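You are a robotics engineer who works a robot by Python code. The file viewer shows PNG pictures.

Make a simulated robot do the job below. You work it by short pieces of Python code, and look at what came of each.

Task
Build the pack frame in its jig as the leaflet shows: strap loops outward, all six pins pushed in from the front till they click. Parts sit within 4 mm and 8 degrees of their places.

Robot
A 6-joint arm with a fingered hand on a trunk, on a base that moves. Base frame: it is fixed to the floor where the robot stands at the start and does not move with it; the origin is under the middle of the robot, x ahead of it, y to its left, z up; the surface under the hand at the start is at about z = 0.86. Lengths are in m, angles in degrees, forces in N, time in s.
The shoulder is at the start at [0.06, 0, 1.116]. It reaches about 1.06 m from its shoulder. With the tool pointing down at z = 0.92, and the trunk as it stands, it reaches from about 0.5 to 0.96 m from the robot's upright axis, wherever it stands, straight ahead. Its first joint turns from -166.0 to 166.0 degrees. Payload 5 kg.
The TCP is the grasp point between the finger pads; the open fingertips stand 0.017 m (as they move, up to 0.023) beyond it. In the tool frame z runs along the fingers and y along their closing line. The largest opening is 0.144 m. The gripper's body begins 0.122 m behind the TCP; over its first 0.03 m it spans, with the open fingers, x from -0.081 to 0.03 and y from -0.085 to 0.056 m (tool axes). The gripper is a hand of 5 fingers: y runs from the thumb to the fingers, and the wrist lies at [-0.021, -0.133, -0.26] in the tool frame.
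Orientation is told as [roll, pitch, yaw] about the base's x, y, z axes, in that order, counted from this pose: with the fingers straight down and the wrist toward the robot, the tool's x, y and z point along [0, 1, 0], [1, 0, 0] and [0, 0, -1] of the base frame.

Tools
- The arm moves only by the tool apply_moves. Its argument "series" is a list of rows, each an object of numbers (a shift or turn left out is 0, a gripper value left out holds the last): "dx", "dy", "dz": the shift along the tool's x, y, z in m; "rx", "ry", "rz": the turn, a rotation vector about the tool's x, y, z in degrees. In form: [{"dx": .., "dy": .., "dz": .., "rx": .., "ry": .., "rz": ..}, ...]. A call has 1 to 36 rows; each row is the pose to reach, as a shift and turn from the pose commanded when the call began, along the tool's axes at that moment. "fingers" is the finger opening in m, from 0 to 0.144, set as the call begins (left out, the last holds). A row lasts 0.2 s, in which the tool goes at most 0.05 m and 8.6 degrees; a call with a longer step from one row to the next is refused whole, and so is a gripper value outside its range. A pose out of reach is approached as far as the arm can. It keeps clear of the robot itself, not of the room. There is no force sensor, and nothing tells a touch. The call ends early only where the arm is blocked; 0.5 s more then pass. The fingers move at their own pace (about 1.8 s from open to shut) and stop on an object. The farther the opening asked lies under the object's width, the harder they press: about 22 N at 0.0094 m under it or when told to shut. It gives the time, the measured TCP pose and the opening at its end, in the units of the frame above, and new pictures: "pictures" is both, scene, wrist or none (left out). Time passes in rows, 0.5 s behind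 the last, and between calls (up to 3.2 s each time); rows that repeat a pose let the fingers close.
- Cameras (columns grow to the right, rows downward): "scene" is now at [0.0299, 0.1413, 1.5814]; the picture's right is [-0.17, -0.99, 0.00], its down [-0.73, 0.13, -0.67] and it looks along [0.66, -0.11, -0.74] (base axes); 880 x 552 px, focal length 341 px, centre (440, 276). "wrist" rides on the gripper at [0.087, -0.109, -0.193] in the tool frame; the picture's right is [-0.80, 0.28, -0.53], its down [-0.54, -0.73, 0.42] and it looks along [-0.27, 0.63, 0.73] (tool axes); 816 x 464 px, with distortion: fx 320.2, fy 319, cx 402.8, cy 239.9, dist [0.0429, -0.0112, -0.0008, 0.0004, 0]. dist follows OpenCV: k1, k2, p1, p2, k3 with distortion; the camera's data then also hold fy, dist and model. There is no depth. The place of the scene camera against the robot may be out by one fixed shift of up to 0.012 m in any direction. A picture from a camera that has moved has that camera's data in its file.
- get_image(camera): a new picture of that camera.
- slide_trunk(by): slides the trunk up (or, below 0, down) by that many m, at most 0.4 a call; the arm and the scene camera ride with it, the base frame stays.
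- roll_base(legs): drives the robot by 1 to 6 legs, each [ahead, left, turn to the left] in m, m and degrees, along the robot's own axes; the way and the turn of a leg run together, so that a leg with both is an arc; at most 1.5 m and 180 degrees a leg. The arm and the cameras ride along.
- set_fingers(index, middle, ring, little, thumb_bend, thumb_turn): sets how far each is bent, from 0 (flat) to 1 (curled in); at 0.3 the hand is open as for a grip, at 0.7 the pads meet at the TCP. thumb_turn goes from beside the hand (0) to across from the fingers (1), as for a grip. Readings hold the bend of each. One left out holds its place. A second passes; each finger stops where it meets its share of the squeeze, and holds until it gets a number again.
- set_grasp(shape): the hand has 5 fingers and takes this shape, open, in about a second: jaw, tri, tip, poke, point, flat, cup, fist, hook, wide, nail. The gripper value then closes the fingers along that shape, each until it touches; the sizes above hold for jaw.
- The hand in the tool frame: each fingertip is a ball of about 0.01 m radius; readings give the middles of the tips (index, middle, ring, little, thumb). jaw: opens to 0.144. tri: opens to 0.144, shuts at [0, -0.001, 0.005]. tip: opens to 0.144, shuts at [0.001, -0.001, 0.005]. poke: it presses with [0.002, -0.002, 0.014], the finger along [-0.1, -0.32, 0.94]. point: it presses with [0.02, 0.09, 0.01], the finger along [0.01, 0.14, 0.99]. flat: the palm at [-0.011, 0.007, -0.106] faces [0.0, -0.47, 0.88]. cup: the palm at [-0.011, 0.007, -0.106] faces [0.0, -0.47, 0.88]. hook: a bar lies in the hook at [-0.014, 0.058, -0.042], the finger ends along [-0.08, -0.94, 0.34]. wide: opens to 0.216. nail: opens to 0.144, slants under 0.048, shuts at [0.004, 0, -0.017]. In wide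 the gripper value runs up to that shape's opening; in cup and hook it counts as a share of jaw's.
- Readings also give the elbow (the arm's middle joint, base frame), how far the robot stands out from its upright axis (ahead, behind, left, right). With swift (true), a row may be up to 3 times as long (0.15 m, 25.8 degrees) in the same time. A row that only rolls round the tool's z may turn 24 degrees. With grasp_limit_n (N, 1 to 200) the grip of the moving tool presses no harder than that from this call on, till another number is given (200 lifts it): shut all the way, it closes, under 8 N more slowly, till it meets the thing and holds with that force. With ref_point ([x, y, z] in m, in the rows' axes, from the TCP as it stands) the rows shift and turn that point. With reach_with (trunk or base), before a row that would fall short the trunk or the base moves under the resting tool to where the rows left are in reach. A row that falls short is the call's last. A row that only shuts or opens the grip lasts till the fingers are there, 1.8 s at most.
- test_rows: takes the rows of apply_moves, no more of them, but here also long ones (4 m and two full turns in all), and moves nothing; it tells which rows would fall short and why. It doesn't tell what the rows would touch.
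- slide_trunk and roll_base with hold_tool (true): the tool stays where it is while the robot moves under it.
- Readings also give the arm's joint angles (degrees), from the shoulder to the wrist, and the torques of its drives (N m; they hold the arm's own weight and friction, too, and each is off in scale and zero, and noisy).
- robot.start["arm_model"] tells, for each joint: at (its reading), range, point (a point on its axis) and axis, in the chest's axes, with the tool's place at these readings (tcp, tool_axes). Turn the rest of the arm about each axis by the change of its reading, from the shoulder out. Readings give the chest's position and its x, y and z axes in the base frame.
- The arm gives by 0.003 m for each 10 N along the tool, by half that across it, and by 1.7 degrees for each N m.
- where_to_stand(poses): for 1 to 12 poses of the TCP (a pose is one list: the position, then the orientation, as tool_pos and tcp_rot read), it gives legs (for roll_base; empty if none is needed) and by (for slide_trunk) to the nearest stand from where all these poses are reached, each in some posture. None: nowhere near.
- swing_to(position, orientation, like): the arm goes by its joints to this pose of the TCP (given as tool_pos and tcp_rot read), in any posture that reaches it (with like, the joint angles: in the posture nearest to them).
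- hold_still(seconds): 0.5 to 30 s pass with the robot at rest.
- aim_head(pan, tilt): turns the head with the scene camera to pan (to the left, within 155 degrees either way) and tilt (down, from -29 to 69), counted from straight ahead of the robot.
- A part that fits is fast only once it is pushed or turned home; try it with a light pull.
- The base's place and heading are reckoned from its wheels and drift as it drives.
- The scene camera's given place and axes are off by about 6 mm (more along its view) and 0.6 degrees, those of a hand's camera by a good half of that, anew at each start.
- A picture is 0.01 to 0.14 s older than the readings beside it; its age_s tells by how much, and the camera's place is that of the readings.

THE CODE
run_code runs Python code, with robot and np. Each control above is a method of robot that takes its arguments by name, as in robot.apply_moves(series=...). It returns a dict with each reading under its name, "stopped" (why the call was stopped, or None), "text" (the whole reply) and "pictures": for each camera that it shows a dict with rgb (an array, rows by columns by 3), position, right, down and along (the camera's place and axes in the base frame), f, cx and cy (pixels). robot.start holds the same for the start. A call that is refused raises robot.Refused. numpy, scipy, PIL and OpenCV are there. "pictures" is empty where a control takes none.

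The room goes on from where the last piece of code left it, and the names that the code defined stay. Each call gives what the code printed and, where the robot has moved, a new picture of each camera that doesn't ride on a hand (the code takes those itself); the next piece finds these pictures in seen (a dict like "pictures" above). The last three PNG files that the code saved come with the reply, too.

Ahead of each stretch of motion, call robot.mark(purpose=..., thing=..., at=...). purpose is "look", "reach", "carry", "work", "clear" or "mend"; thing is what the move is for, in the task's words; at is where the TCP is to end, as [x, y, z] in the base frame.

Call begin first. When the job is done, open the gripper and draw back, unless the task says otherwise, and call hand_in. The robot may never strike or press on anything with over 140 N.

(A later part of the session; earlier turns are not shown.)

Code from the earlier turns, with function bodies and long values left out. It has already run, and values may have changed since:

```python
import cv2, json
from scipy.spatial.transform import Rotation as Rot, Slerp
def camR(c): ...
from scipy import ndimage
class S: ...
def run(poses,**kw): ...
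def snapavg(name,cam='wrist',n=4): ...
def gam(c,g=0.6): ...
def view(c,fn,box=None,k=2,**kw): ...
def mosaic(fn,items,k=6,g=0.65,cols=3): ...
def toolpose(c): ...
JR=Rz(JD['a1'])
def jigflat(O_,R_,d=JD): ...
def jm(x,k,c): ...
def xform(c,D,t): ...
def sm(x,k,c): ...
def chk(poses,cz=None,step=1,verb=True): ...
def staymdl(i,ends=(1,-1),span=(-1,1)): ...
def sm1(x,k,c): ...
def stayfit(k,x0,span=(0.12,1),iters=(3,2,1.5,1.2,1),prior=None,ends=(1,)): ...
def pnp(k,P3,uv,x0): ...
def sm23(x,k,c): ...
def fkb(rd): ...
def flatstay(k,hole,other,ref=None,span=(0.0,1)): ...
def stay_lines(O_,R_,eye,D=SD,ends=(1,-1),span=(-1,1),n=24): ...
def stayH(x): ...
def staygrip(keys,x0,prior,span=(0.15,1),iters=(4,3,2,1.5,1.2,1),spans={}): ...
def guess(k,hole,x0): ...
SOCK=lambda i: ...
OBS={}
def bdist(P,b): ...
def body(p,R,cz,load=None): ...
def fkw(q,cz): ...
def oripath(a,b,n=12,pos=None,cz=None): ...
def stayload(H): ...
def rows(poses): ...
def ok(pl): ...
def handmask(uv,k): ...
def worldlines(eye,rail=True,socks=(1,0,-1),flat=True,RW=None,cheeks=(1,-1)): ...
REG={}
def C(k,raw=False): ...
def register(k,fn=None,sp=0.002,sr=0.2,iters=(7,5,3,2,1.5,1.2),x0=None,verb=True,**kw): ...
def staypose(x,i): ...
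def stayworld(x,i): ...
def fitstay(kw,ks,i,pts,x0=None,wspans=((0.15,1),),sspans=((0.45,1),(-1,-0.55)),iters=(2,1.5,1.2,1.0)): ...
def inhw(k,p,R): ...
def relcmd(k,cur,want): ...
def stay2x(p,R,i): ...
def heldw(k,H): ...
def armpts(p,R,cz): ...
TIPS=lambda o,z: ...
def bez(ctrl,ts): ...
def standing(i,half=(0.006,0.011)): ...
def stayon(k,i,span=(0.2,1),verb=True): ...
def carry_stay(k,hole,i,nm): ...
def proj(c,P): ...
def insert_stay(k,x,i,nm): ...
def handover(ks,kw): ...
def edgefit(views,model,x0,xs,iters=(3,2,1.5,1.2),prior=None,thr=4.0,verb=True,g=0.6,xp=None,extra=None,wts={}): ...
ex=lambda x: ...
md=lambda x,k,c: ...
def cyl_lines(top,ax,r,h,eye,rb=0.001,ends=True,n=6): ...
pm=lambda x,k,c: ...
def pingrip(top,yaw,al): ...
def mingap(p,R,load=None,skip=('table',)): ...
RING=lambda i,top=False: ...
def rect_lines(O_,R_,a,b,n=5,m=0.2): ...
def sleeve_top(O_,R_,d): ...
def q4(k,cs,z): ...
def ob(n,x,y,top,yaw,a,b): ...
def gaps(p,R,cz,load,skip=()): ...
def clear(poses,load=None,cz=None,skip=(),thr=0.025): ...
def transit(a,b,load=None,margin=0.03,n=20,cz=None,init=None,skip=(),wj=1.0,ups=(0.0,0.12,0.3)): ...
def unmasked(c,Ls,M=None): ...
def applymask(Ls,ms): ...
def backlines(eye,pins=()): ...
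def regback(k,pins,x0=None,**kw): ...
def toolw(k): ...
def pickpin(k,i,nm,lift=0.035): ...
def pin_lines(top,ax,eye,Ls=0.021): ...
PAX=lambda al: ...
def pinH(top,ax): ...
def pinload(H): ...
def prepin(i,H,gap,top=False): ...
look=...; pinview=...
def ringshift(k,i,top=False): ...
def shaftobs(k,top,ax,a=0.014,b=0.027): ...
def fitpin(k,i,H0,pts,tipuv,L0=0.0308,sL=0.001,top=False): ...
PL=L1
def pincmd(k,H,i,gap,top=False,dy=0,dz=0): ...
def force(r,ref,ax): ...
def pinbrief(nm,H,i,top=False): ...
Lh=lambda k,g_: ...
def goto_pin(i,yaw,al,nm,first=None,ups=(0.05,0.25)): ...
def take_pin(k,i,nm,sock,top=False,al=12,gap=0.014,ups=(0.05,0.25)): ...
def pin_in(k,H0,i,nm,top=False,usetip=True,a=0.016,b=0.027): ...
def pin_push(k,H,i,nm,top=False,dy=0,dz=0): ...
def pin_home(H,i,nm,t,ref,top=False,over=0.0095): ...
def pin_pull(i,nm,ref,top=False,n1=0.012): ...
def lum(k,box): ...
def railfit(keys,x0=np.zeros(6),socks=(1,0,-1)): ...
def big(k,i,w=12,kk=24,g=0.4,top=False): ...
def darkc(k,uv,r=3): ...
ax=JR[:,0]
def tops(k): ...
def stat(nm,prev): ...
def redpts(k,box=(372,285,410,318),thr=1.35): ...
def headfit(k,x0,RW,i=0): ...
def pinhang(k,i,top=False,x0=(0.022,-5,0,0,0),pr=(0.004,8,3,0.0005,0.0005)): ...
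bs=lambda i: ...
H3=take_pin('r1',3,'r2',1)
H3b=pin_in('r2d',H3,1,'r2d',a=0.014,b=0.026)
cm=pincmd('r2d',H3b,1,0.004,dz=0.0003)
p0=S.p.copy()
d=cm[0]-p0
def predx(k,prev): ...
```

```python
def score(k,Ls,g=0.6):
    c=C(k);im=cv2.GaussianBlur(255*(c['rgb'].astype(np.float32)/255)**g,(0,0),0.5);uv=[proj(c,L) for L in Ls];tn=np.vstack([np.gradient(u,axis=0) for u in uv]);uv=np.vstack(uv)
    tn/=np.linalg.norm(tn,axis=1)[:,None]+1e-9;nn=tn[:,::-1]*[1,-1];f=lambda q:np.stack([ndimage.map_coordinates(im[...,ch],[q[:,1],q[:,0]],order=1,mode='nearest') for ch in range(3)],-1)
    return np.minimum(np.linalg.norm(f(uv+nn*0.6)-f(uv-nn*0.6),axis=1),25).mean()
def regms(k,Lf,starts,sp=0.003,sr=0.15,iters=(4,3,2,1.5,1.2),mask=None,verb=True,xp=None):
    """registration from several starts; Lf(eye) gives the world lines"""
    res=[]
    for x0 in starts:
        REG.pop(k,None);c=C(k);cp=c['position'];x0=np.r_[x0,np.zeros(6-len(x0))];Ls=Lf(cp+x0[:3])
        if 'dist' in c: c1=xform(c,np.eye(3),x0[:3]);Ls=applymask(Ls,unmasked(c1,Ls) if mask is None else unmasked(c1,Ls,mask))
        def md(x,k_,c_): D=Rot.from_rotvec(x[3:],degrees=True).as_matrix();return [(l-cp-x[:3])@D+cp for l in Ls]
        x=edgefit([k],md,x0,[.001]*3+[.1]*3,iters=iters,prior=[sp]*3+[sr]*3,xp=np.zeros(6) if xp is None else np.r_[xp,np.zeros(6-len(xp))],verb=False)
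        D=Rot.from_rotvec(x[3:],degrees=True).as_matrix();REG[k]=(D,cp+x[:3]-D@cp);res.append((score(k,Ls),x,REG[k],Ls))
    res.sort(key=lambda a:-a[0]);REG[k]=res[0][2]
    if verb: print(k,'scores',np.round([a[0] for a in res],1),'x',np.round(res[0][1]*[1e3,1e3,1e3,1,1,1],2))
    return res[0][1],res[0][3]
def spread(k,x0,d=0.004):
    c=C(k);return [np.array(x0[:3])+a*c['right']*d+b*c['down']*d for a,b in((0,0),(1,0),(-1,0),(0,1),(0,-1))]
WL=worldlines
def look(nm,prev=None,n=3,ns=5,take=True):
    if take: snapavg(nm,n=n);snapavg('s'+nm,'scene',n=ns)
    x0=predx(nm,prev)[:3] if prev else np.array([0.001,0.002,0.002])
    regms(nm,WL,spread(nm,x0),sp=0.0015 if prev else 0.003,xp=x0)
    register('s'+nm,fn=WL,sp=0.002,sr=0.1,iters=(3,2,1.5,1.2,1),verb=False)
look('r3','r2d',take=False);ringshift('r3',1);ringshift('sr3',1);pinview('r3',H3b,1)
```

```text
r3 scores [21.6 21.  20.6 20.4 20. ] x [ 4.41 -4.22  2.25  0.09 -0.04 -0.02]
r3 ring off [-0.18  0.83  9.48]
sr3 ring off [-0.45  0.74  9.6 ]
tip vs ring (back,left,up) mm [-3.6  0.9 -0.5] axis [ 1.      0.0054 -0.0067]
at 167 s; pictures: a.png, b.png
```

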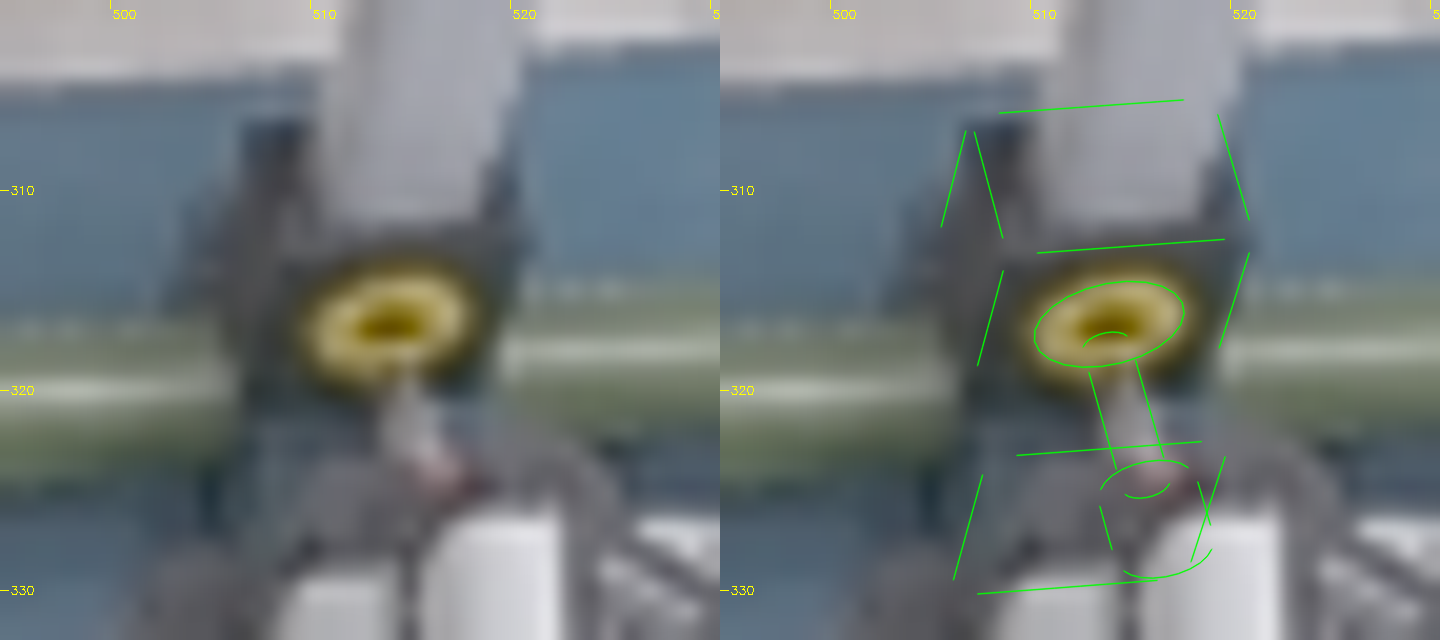

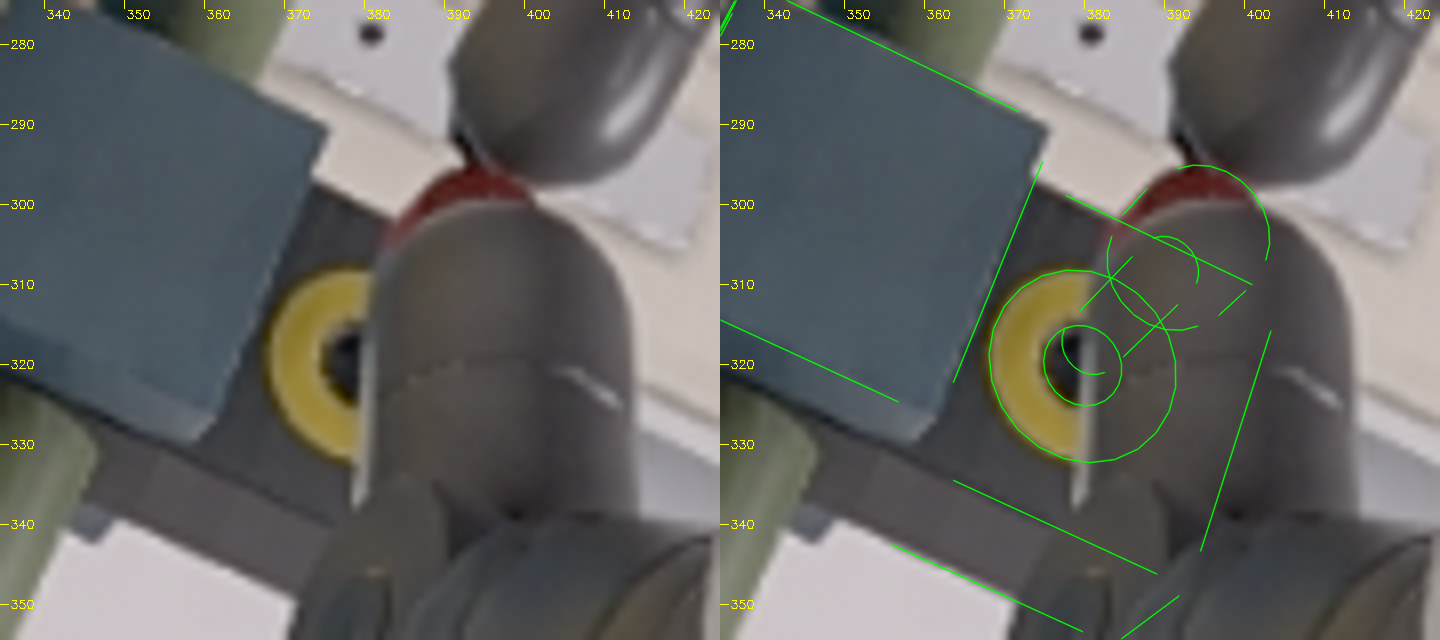

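```python
def pin_push(k,H,i,nm,top=False,dy=0,dz=0,depth=0.008):
    p,R=heldw(k,H);gap=-(JR.T@(p+R[:,2]*PL-RING(i,top)))[0];cm=pincmd(k,H,i,gap,top,dy,dz);ax=JR[:,0];ref=S.last
    robot.mark(purpose='work',thing='pin',at=(cm[0]+ax*(gap+0.022)).tolist())
    r=run([(cm[0]+ax*d,cm[1]) for d in(gap*0.45,gap,gap+depth*0.4,gap+depth)]);F=force(r,ref,ax)[0]
    look(nm,k,ns=3);ringshift(nm,i,top);p,R=heldw(nm,H);t=JR.T@(p+R[:,2]*PL-RING(i,top));print('F %.1f'%F,'tip',np.round(t*1e3,1),r['fingertips'][::4]);return t,F,r
t,F,ref=pin_push('r3',H3b,1,'r4',dy=0.0003,dz=0.0004);print(tops('sr4'))
mosaic('b.png',[(S.pics[k],(360,280,420,340)) for k in ['r3','r4']],k=10,g=0.6,cols=3)
```

```text
t 168.7 stop None pos [0.6108 0.4687 0.9189] rpy [-79.8, 0.1, 85.4] err mm [-0.1 -2.5  3.5] deg [-0.1   0.02 -0.05] open 0.0019 q [57.2, 44.9, 0.0, 138.9, 60.9, 98.3, 62.2] tq [-0.84, -21.2, -0.47, -1.66, -0.47, 3.45, -0.03]
r4 scores [20.  19.7 19.2 19.1 19. ] x [ 2.17  1.59  2.   -0.06  0.03  0.05]
r4 ring off [-0.14  1.3   9.49]
F 1.7 tip [ 8.5  0.1 -1. ] [[0.0057, 0.0104, -0.0146], [0.0031, -0.0156, -0.0171]]
[3, 3, -11]
at 169 s; pictures: scene, b.png
```

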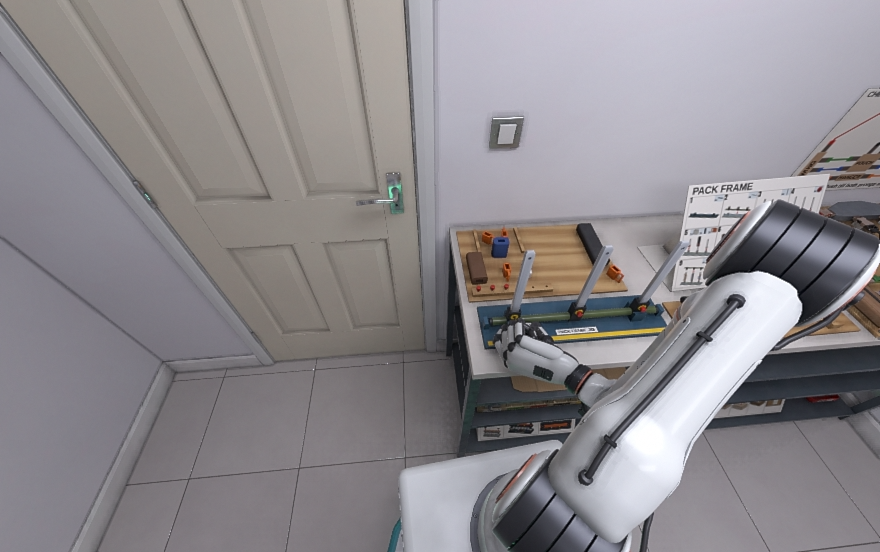

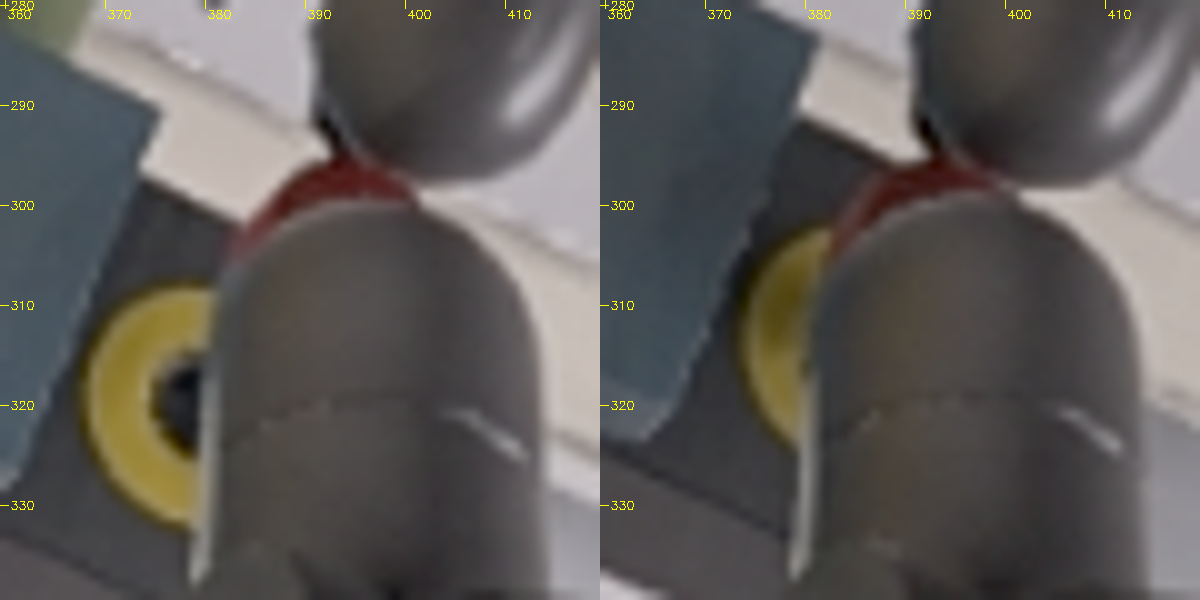

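```python
p0=S.p.copy()
r=run([(p0+ax*d+[0,0,h],S.R) for d,h in((0,0.0015),(0.001,0.0028),(0.004,0.0034),(0.008,0.0036))],fingers=0.0,grasp_limit_n=20);print(r['fingertips'][::4],force(r,ref,ax)[0])
look('r5','r4',ns=3);ringshift('r5',1);p,R=heldw('r5',H3b);t=JR.T@(p+R[:,2]*PL-RING(1));print('tip',np.round(t*1e3,1),tops('sr5'))
mosaic('b.png',[(S.pics[k],(360,280,420,340)) for k in ['r4','r5','m5']],k=10,g=0.6,cols=3)
```

```text
t 170.0 stop None pos [0.6184 0.4684 0.923 ] rpy [-79.7, 0.1, 85.4] err mm [-0.5 -2.2  4. ] deg [-0.09  0.12 -0.05] open 0.0 q [55.9, 44.1, 0.0, 138.7, 62.1, 98.3, 63.3] tq [-1.03, -21.88, -0.5, -3.89, 0.04, 4.0, -0.07]
[[0.0047, 0.0097, -0.0144], [0.0031, -0.015, -0.0167]] 5.5988568534145235
r5 scores [18.5 18.2 18.1 14.  11.4] x [ 2.52  0.84  3.56  0.01 -0.05  0.04]
r5 ring off [-0.66  1.61  9.4 ]
tip [16.3  1.6  2.8] [9, -12, -12]
at 170 s; pictures: scene, b.png
```

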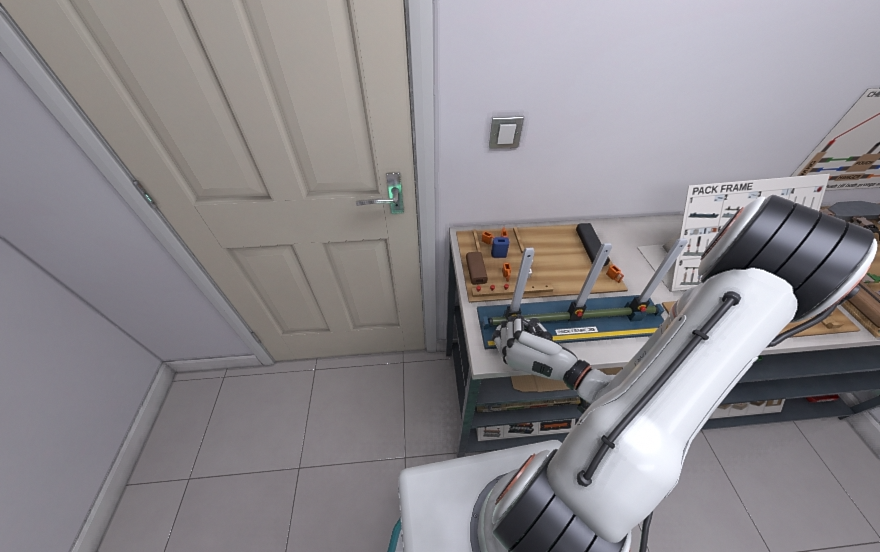

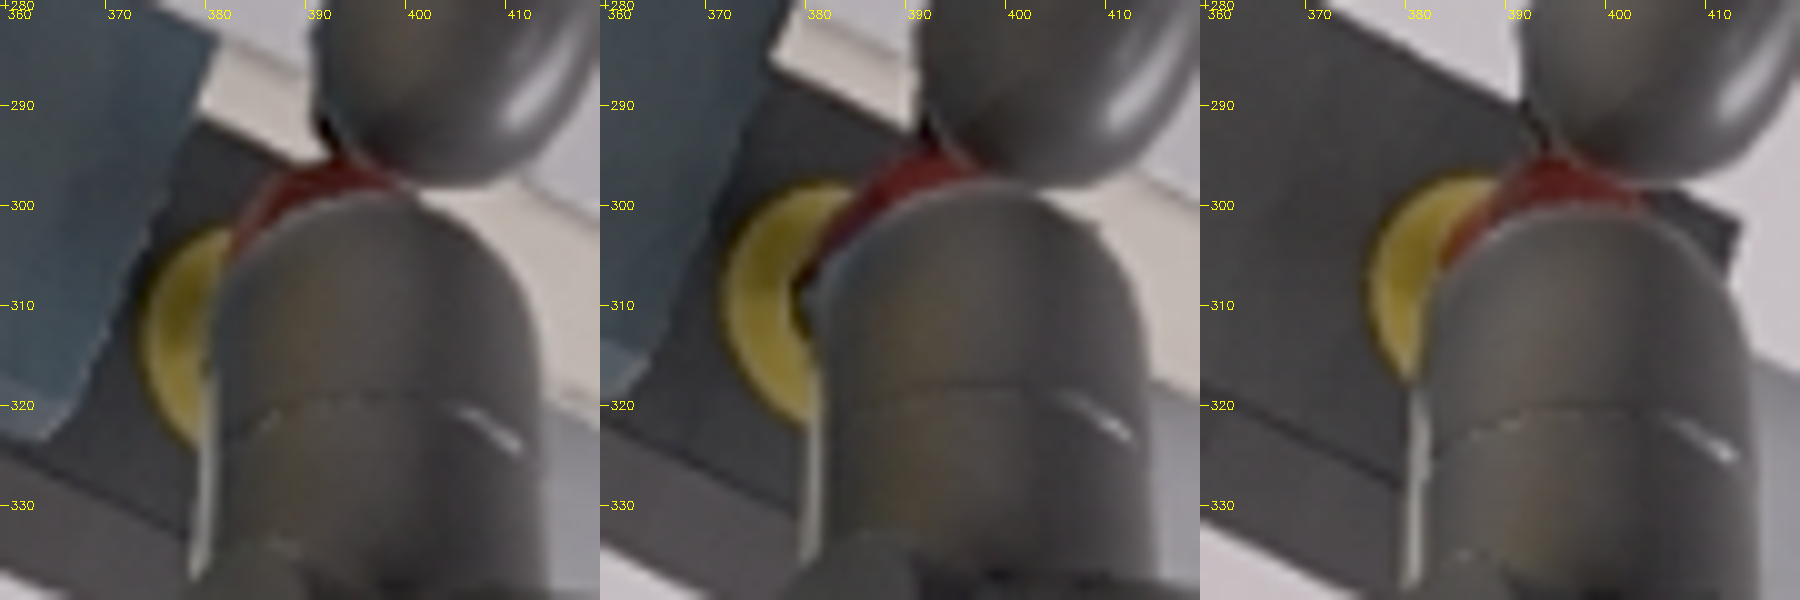

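```python
p0=S.p.copy()
r=run([(p0+ax*d+[0,0,h],S.R) for d,h in((0.002,-0.0005),(0.005,-0.001),(0.008,-0.0012),(0.0105,-0.0012))]);print(r['fingertips'][::4],force(r,ref,ax)[0])
look('r6','r5',ns=3);ringshift('r6',1);p,R=heldw('r6',H3b);t=JR.T@(p+R[:,2]*PL-RING(1));print('tip',np.round(t*1e3,1),tops('sr6'))
mosaic('b.png',[(S.pics[k],(360,280,420,340)) for k in ['r5','r6','m6']],k=10,g=0.6,cols=3)
```

```text
t 171.1 stop None pos [0.6259 0.4685 0.9217] rpy [-79.7, 0.2, 85.4] err mm [-3.5 -1.3  3.9] deg [-0.19  0.13 -0.05] open 0.0006 q [54.8, 44.3, 0.0, 137.9, 62.9, 98.3, 63.9] tq [-1.44, -23.97, -0.06, -4.72, 0.36, 4.14, -0.24]
[[0.0045, 0.0104, -0.015], [0.0031, -0.015, -0.0167]] 8.549205655057605
r6 scores [19.3 19.2 19.2 10.5  8.4] x [ 4.96  2.97  1.48  0.04 -0.04  0.04]
r6 ring off [-0.77  1.1   9.57]
tip [26.4  3.2  1.9] [10, 10, -11]
at 171 s; pictures: scene, b.png
```

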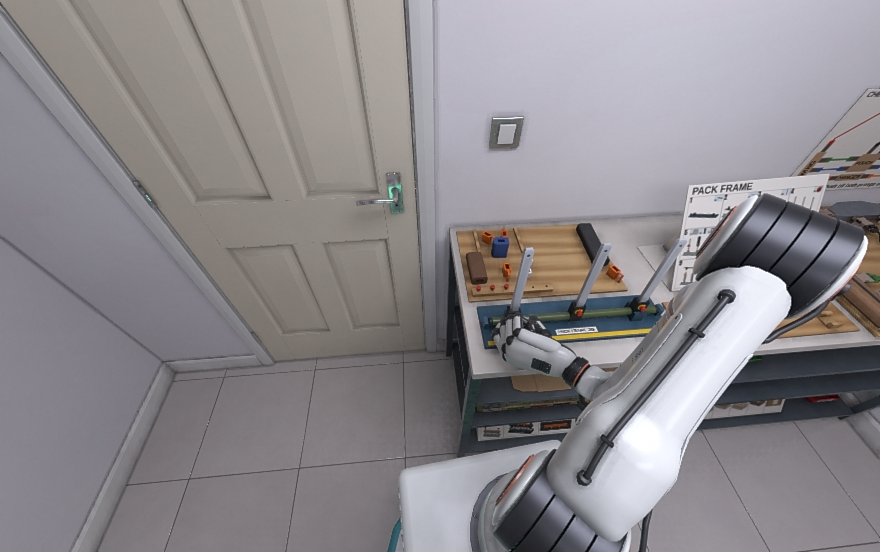

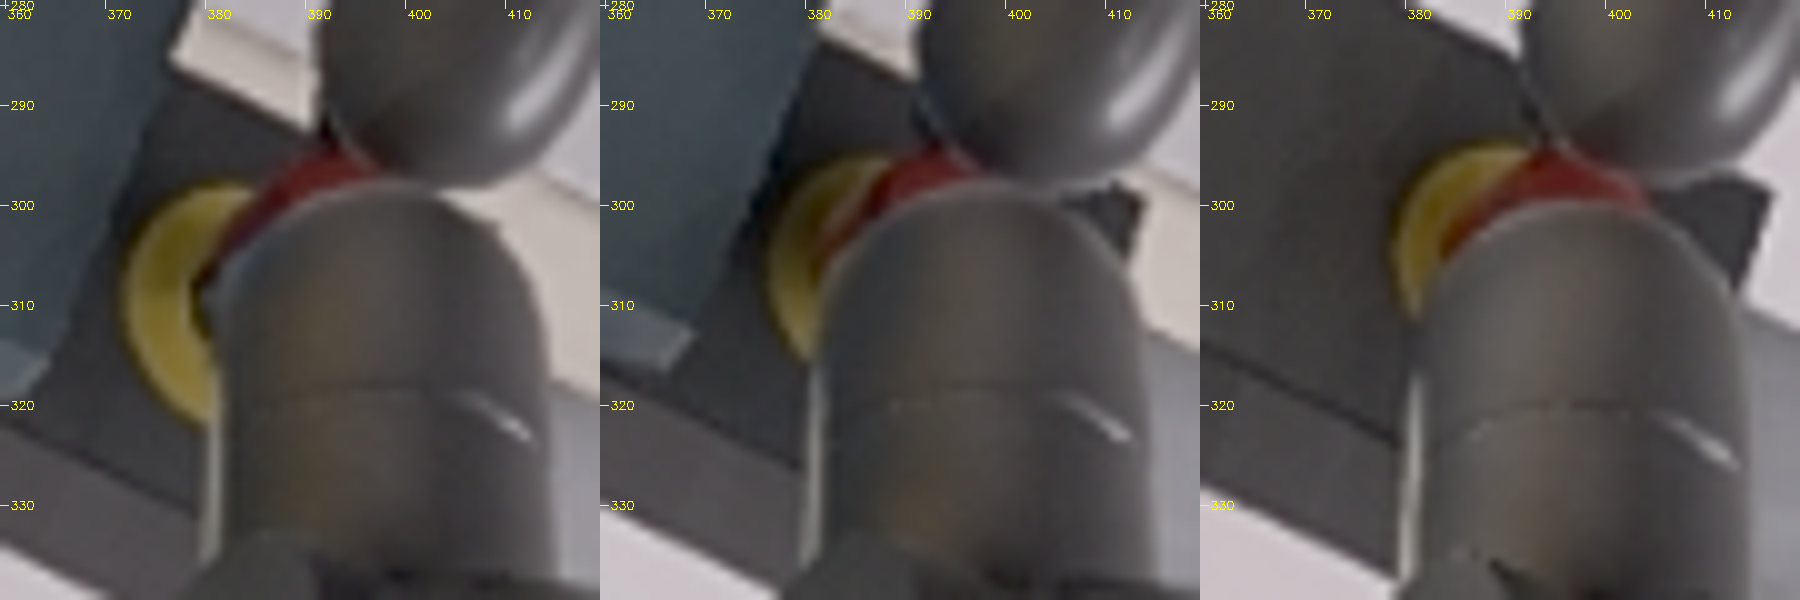

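```python
p0=S.p.copy()
r=run([(p0+ax*0.002,S.R),(p0+ax*0.0037,S.R)]);print(r['fingertips'][::4],force(r,ref,ax)[0])
look('r7','r6',ns=2)
mosaic('b.png',[(S.pics[k],(360,280,420,340)) for k in ['r6','r7','m6']],k=10,g=0.6,cols=3)
```

```text
t 172.0 stop None pos [0.6268 0.4689 0.9207] rpy [-79.7, -0.1, 85.4] err mm [-6.3 -0.6  2.9] deg [ 0.11  0.1  -0.05] open 0.0013 q [54.6, 44.4, 0.0, 137.8, 63.2, 98.2, 64.1] tq [-2.81, -24.25, -0.36, -7.68, 1.2, 4.53, -0.39]
[[0.0045, 0.0104, -0.015], [0.0045, -0.0158, -0.018]] 15.361571883597438
r7 scores [20.1 19.9 19.8 19.7  7.4] x [ 7.51  3.81  1.6   0.02 -0.02  0.05]
at 172 s; pictures: scene, b.png
```

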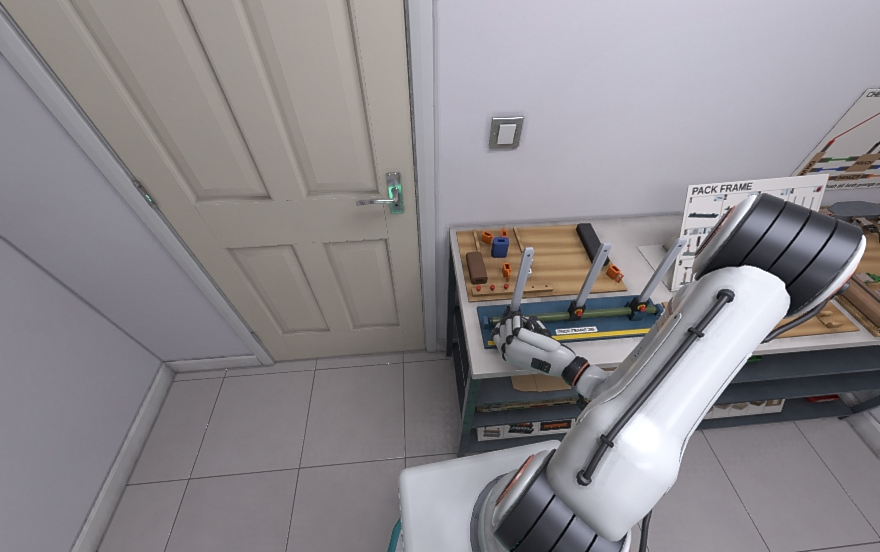

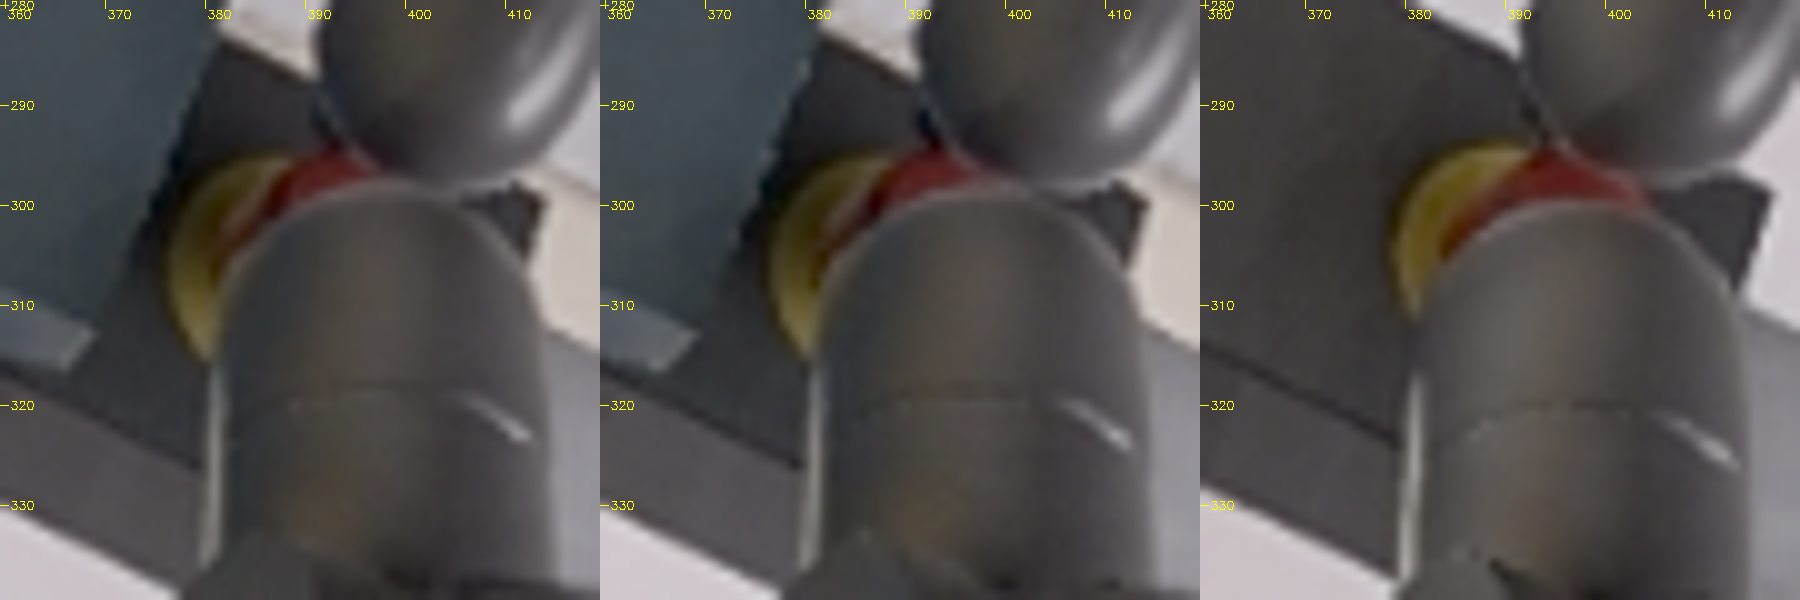

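```python
pin_pull(1,'r8',ref)
bs=lambda i:(lambda u,v:(int(u)-12,int(v)-10,int(u)+12,int(v)+12))(*proj(C('sr8'),RING(i))[0])
mosaic('a.png',[(S.pics['sr8'],bs(i)) for i in(1,0,-1)],k=20,g=0.7)
mosaic('c.png',[(S.pics[k],(350,280,420,340)) for k in ['r8','m7','p11']],k=8,g=0.6,cols=3)
```

```text
t 174.2 stop None pos [0.604  0.4701 0.9221] rpy [-79.8, 0.1, 85.4] err mm [ 0.8 -1.8  4.3] deg [-0.1   0.02 -0.05] open 0.0 q [58.5, 44.2, 0.0, 139.8, 59.7, 98.2, 61.9] tq [-1.52, -20.91, -0.43, -2.08, -0.54, 3.01, 0.06]
[[0.0045, 0.007, -0.0173], [0.0032, -0.0121, -0.0196]]
r8 scores [21.2 21.  20.7 14.8  9. ] x [ 3.7   1.9   3.56  0.04  0.02 -0.01]
at 174 s; pictures: scene, b.png, a.png, c.png
```

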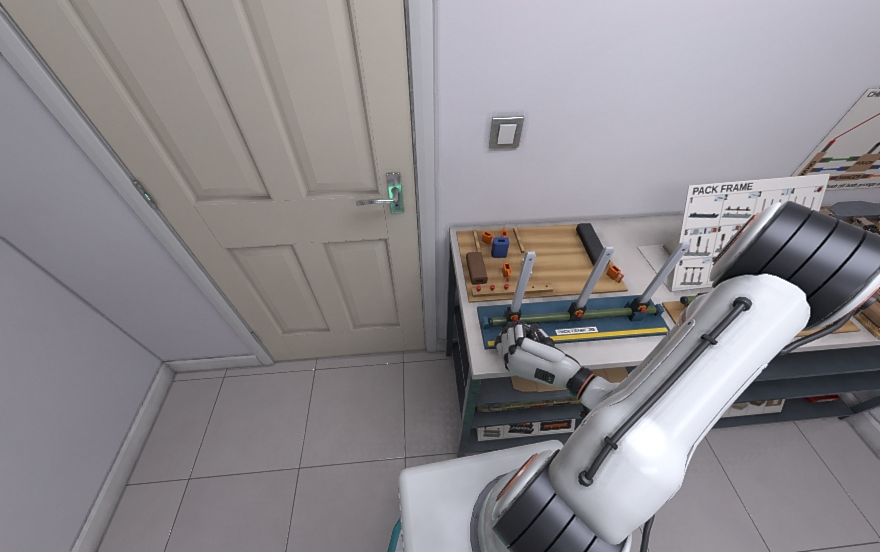

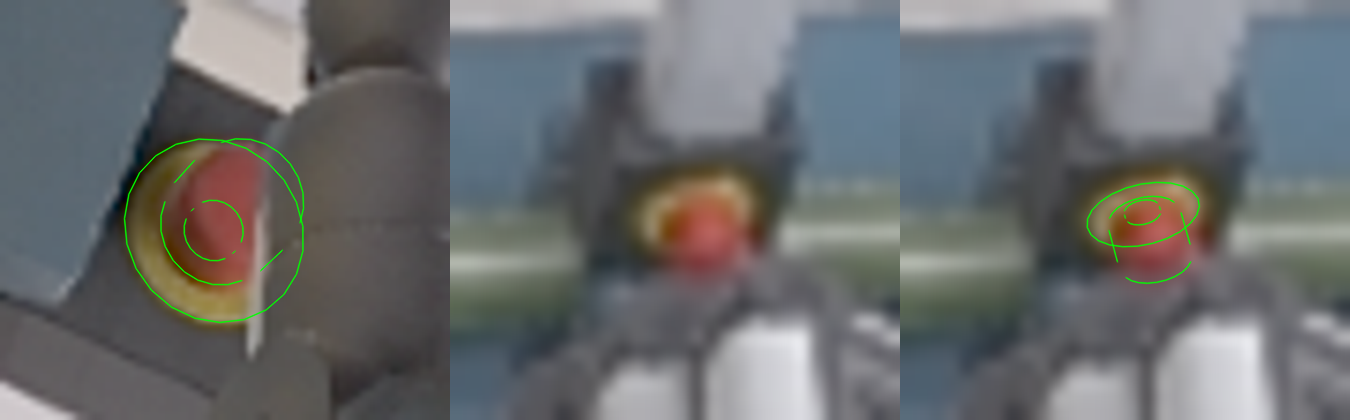

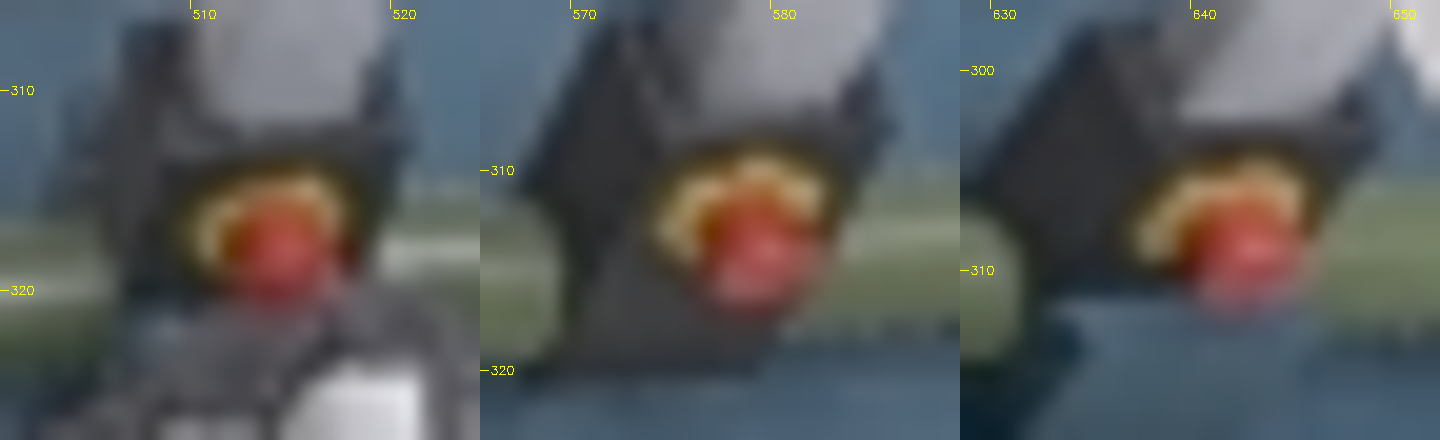

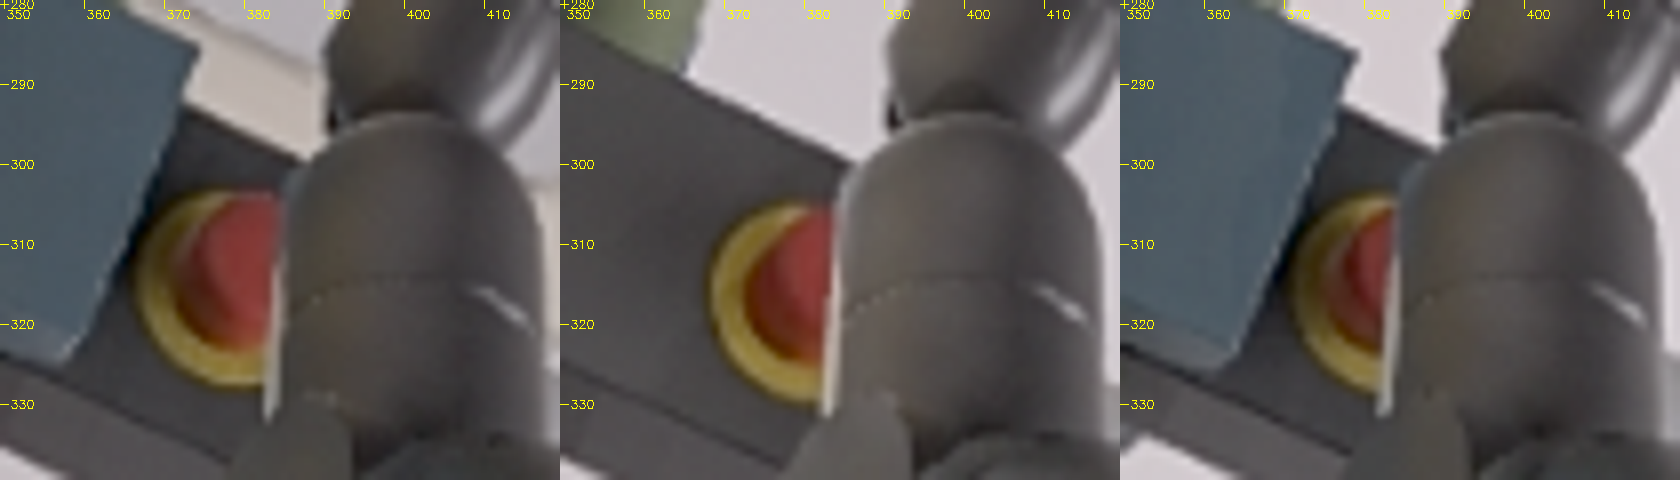

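```python
snapavg('st0','scene',n=10);register('st0',fn=WL,sp=0.002,sr=0.1,iters=(3,2,1.5,1.2,1))
view(gam(S.pics['st0'],0.8),'a.png',(450,215,640,310),9.5)
for k,v in OBS.items(): print(k,v if k in('orA','orB','black','brown','blue') else '')
```

```text
n 324 / 414 inl 0.89 med 0.22  x [ 0.0006 -0.     -0.0005  0.0007 -0.0026  0.011 ]  sd [0.0013 0.0011 0.0013 0.0706 0.0806 0.073 ]
table 
wall 
switch 
leaflet 
blue (array([0.8916, 0.422 , 0.8985]), array([[ 0.0698, -0.9976,  0.    ],
       [ 0.9976,  0.0698,  0.    ],
       [ 0.    ,  0.    ,  1.    ]]), array([0.023 , 0.014 , 0.0305]))
stay-1 
stay0 
stay1 
tube 
sock1 
cheek1 
sock0 
sock-1 
cheek-1 
plate 
whiteA 
whiteB 
orA (array([0.804 , 0.4257, 0.8845]), array([[-0.9962, -0.0872,  0.    ],
       [ 0.0872, -0.9962,  0.    ],
       [ 0.    ,  0.    ,  1.    ]]), array([0.022 , 0.009 , 0.0165]))
orB (array([0.741 , 0.109 , 0.8845]), array([[ 0.9397, -0.342 ,  0.    ],
       [ 0.342 ,  0.9397,  0.    ],
       [ 0.    ,  0.    ,  1.    ]]), array([0.022 , 0.009 , 0.0165]))
orC 
orD 
brown (array([0.838 , 0.513 , 0.8825]), array([[ 0.9976,  0.0698,  0.    ],
       [-0.0698,  0.9976,  0.    ],
       [ 0.    ,  0.    ,  1.    ]]), array([0.052 , 0.023 , 0.0145]))
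black (array([0.88 , 0.134, 0.881]), array([[ 0.9976,  0.0698,  0.    ],
       [-0.0698,  0.9976,  0.    ],
       [ 0.    ,  0.    ,  1.    ]]), array([0.086, 0.02 , 0.013]))
pin0 
pin1 
pin2
at 174 s; pictures: a.png
```

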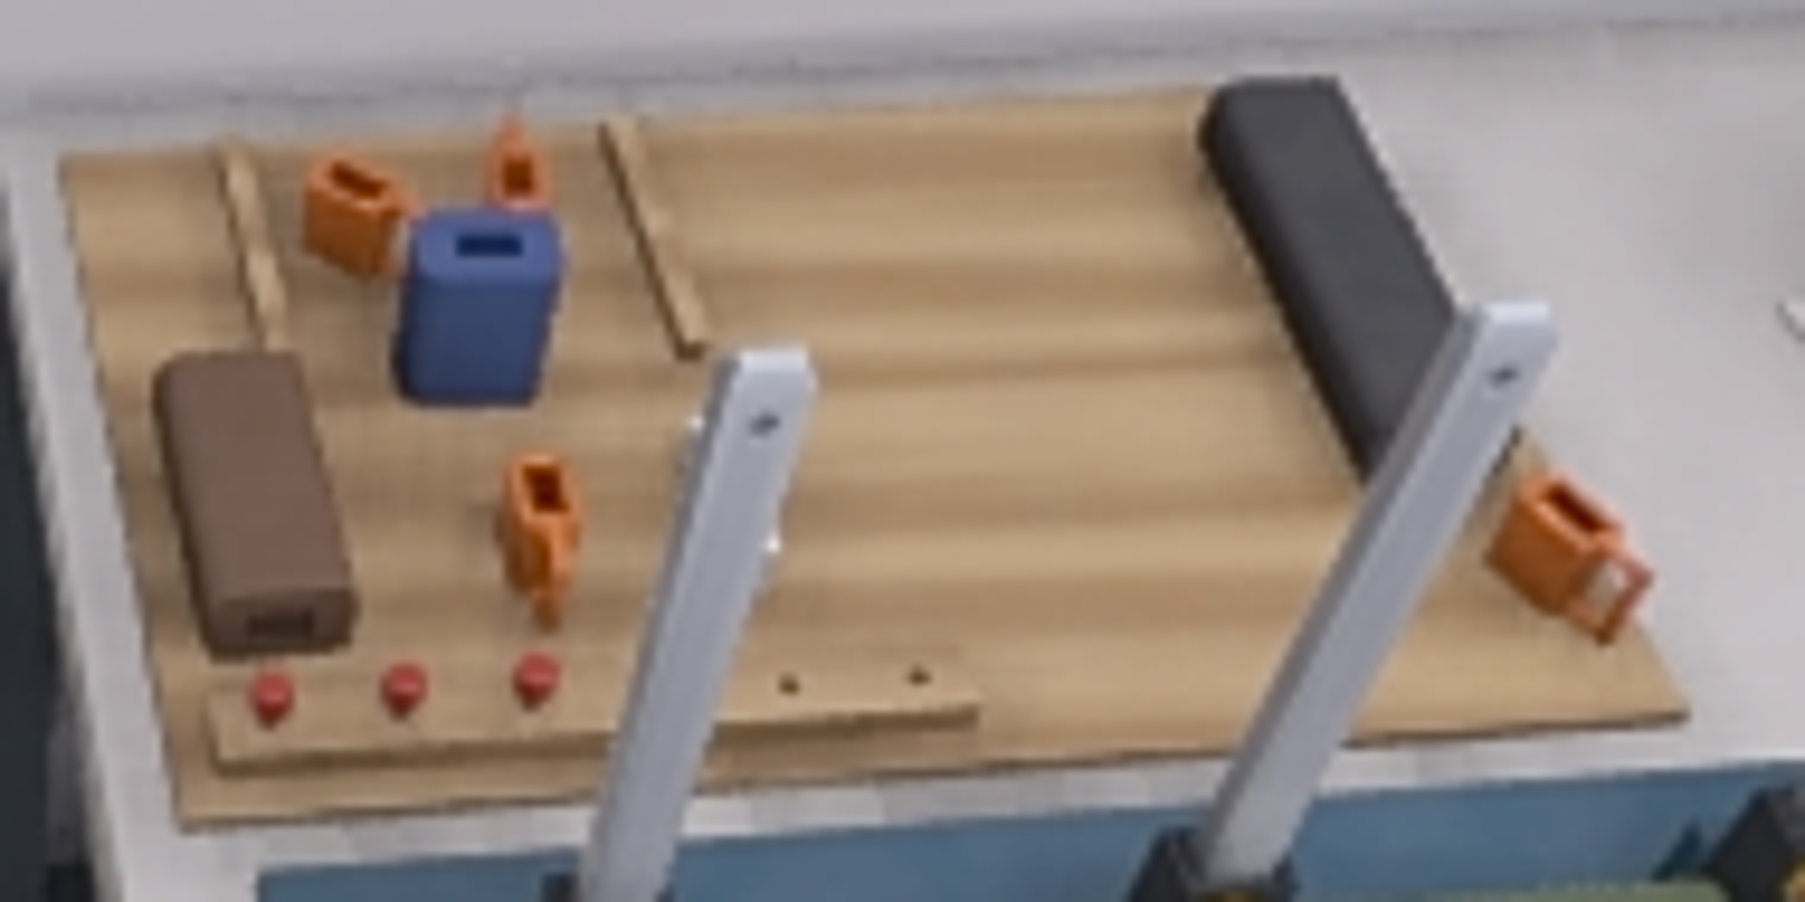

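```python
P_={'whiteA':(0.796,0.369,0.88),'whiteB':(0.839,0.3505,0.88),'orA':(0.812,0.425,0.89),'orB':(0.748,0.112,0.89),'orC':(0.949,0.39,0.89),'orD':(0.955,0.445,0.89),'blue':(0.8916,0.422,0.91),'brown':(0.838,0.513,0.885),'black':(0.88,0.134,0.885)}
for nm,p in P_.items():
    o=[]
    for k,c in S.pics.items():
        if 'dist' in c:
            cc=C(k);d=np.array(p)-cc['position']
            if d@cc['along']>0.05:
                u,v=proj(cc,p)[0]
                if 10<u<806 and 10<v<454 and np.linalg.norm(d)<0.5 and d@cc['along']/np.linalg.norm(d)>0.5: o.append('%s%s(%d,%d|%.2f)'%(k,'*' if k in REG else '',u,v,np.linalg.norm(d)))
    print(nm,' '.join(o))
```

```text
whiteA r1*(292,343|0.24) r3*(262,436|0.41) j1*(361,225|0.43) j2*(344,156|0.38) j3*(357,135|0.35) t6(407,447|0.33) t11(446,451|0.27) t12(446,450|0.27) t13(427,448|0.29) v4*(209,197|0.43) v5*(253,221|0.42) x(204,208|0.47) x3*(38,328|0.38) x4*(89,327|0.38) x5*(131,348|0.37) p1*(348,423|0.24) p2a(364,418|0.22) p2b(364,418|0.22) p3(350,421|0.26) q1*(334,387|0.24) q2a(346,380|0.22) q2b(346,381|0.22) q2c(335,389|0.26) q2d*(334,295|0.46) q3*(332,295|0.45) q4*(333,290|0.44) q4b*(333,290|0.44) m0*(334,289|0.44) m1*(331,288|0.44) m2*(335,291|0.44) m3*(338,291|0.44) m4*(333,289|0.44) m5*(333,287|0.43) m6*(334,285|0.43) m7*(330,292|0.45) r2a(300,336|0.23) r2b(300,336|0.23) r2c(293,353|0.26) r2d*(265,428|0.42) r4*(263,431|0.40) r5*(259,432|0.39) r6*(259,434|0.38) r7*(258,434|0.38) r8*(258,431|0.40)
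whiteB r1*(214,383|0.24) j1*(381,209|0.46) j2*(370,140|0.41) j3*(383,120|0.39) t1(377,410|0.28) t2(417,412|0.24) t3(388,413|0.28) t4(388,413|0.28) t5(416,406|0.25) t6(370,408|0.31) t7(400,403|0.25) t8(400,403|0.25) t9(433,397|0.23) t10(432,397|0.23) t11(403,400|0.25) t12(403,399|0.25) t13(387,400|0.27) v4*(200,225|0.46) v5*(242,246|0.45) x(197,233|0.50) x3*(39,355|0.42) x4*(87,351|0.42) x5*(125,369|0.42) p1*(269,452|0.24) p2a(280,449|0.22) p2b(280,449|0.22) p3(277,448|0.25) q1*(261,434|0.23) q2a(271,429|0.22) q2b(270,430|0.22) q2c(268,432|0.25) q2d*(323,315|0.50) q3*(320,316|0.49) q4*(322,311|0.47) q4b*(322,311|0.47) m0*(322,310|0.48) m1*(319,309|0.47) m2*(323,312|0.47) m3*(326,312|0.48) m4*(321,310|0.47) m5*(322,309|0.47) m6*(322,308|0.46) m7*(319,313|0.48) r2a(219,376|0.22) r2b(219,376|0.22) r2c(222,391|0.26) r2d*(255,446|0.47) r4*(253,450|0.44) r5*(249,450|0.43) r6*(249,453|0.42) r7*(248,453|0.42) r8*(249,449|0.45)
orA r1*(346,418|0.23) r3*(298,384|0.43) j1*(331,190|0.42) j2*(305,112|0.38) j3*(315,85|0.36) v4*(246,177|0.47) v5*(284,198|0.45) x(239,188|0.50) x3*(118,277|0.39) x4*(159,281|0.40) x5*(193,300|0.39) q3*(352,269|0.49) q4*(354,264|0.48) q4b*(354,264|0.48) m0*(354,263|0.48) m1*(352,262|0.48) m2*(355,265|0.48) m3*(358,265|0.48) m4*(353,263|0.48) m5*(354,261|0.47) m6*(355,259|0.46) m7*(351,266|0.49) r2a(357,413|0.21) r2b(357,413|0.21) r2c(342,423|0.25) r2d*(299,379|0.44) r4*(300,379|0.42) r5*(297,378|0.41) r6*(298,378|0.40) r7*(298,378|0.40) r8*(295,379|0.42)
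orB r1*(77,83|0.38) j2*(516,285|0.44) j3*(537,275|0.42) t1(497,237|0.43) t2(531,224|0.41) t3(506,236|0.43) t4(506,236|0.43) t5(519,214|0.41) t6(478,237|0.45) t7(516,221|0.41) t8(516,221|0.41) t9(541,207|0.40) t10(541,207|0.40) t11(517,221|0.42) t12(517,220|0.42) t13(503,228|0.43) u1*(182,301|0.40) u2*(211,293|0.39) u3*(250,306|0.38) v1(515,233|0.38) v2(533,222|0.37) v3(495,244|0.40) x1(514,273|0.35) x2(493,279|0.37) p1*(220,129|0.34) p2a(224,108|0.33) p2b(223,108|0.33) p3(228,140|0.35) p4*(313,362|0.41) p5*(318,343|0.40) p6*(320,343|0.38) p7*(320,340|0.38) p8*(321,340|0.37) p9*(321,339|0.37) p10*(320,341|0.37) p11*(317,345|0.39) q1*(110,117|0.35) q2a(111,101|0.34) q2b(111,102|0.34) q2c(126,137|0.36) r2a(74,65|0.37) r2b(74,65|0.37) r2c(92,108|0.39)
orC j2*(370,66|0.49) j3*(382,42|0.47) t1(203,415|0.24) t2(222,417|0.19) t3(212,417|0.23) t4(212,417|0.23) t5(226,426|0.20) t6(211,423|0.27) t7(208,409|0.20) t8(208,408|0.20) t9(227,399|0.17) t10(226,399|0.17) t11(217,403|0.21) t12(218,402|0.21) t13(211,404|0.23)
orD j2*(334,35|0.50)
blue j1*(359,145|0.47) j2*(339,60|0.43) j3*(351,32|0.41) x3*(151,306|0.46) x4*(186,309|0.47) x5*(213,323|0.46) r4*(307,393|0.50) r5*(304,392|0.49) r6*(306,393|0.48) r7*(305,393|0.48)
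brown r3*(325,319|0.47) j1*(273,140|0.45) j2*(232,48|0.42) j3*(236,15|0.40) x3*(183,214|0.44) x4*(219,223|0.44) x5*(246,239|0.43) r2d*(326,316|0.48) r4*(327,313|0.46) r5*(325,311|0.45) r6*(327,310|0.44) r7*(326,310|0.44) r8*(323,314|0.47)
black j3*(523,188|0.49) t1(409,193|0.37) t2(438,173|0.34) t3(417,191|0.36) t4(417,191|0.36) t5(426,169|0.34) t6(393,201|0.39) t7(423,172|0.35) t8(423,172|0.35) t9(446,153|0.33) t10(445,153|0.33) t11(426,173|0.35) t12(426,172|0.35) t13(414,183|0.37) v1(412,190|0.31) v2(427,175|0.29) v3(396,206|0.33) v4*(47,418|0.48) v5*(111,438|0.47) x1(401,229|0.28) x2(384,238|0.30) p1*(17,200|0.32) p3(41,212|0.33)
at 174 s; pictures: none, as the robot has not moved
```

```python
def around(k,p,w=45,h=None):
    u,v=proj(C(k),p)[0];h=h or w;return (int(u)-w,int(v)-h,int(u)+w,int(v)+h)
mosaic('a.png',[(S.pics[k],around(k,P_['orB'],50)) for k in['p1','q1','r1','x1','u3','p5']],k=6,g=0.7)
mosaic('b.png',[(S.pics[k],around(k,P_[n],50)) for k,n in[('r1','orA'),('r2c','orA'),('t9','orC'),('r1','whiteA'),('r1','whiteB'),('q1','whiteA')]],k=6,g=0.7)
```

```text
at 174 s; pictures: a.png, b.png
```

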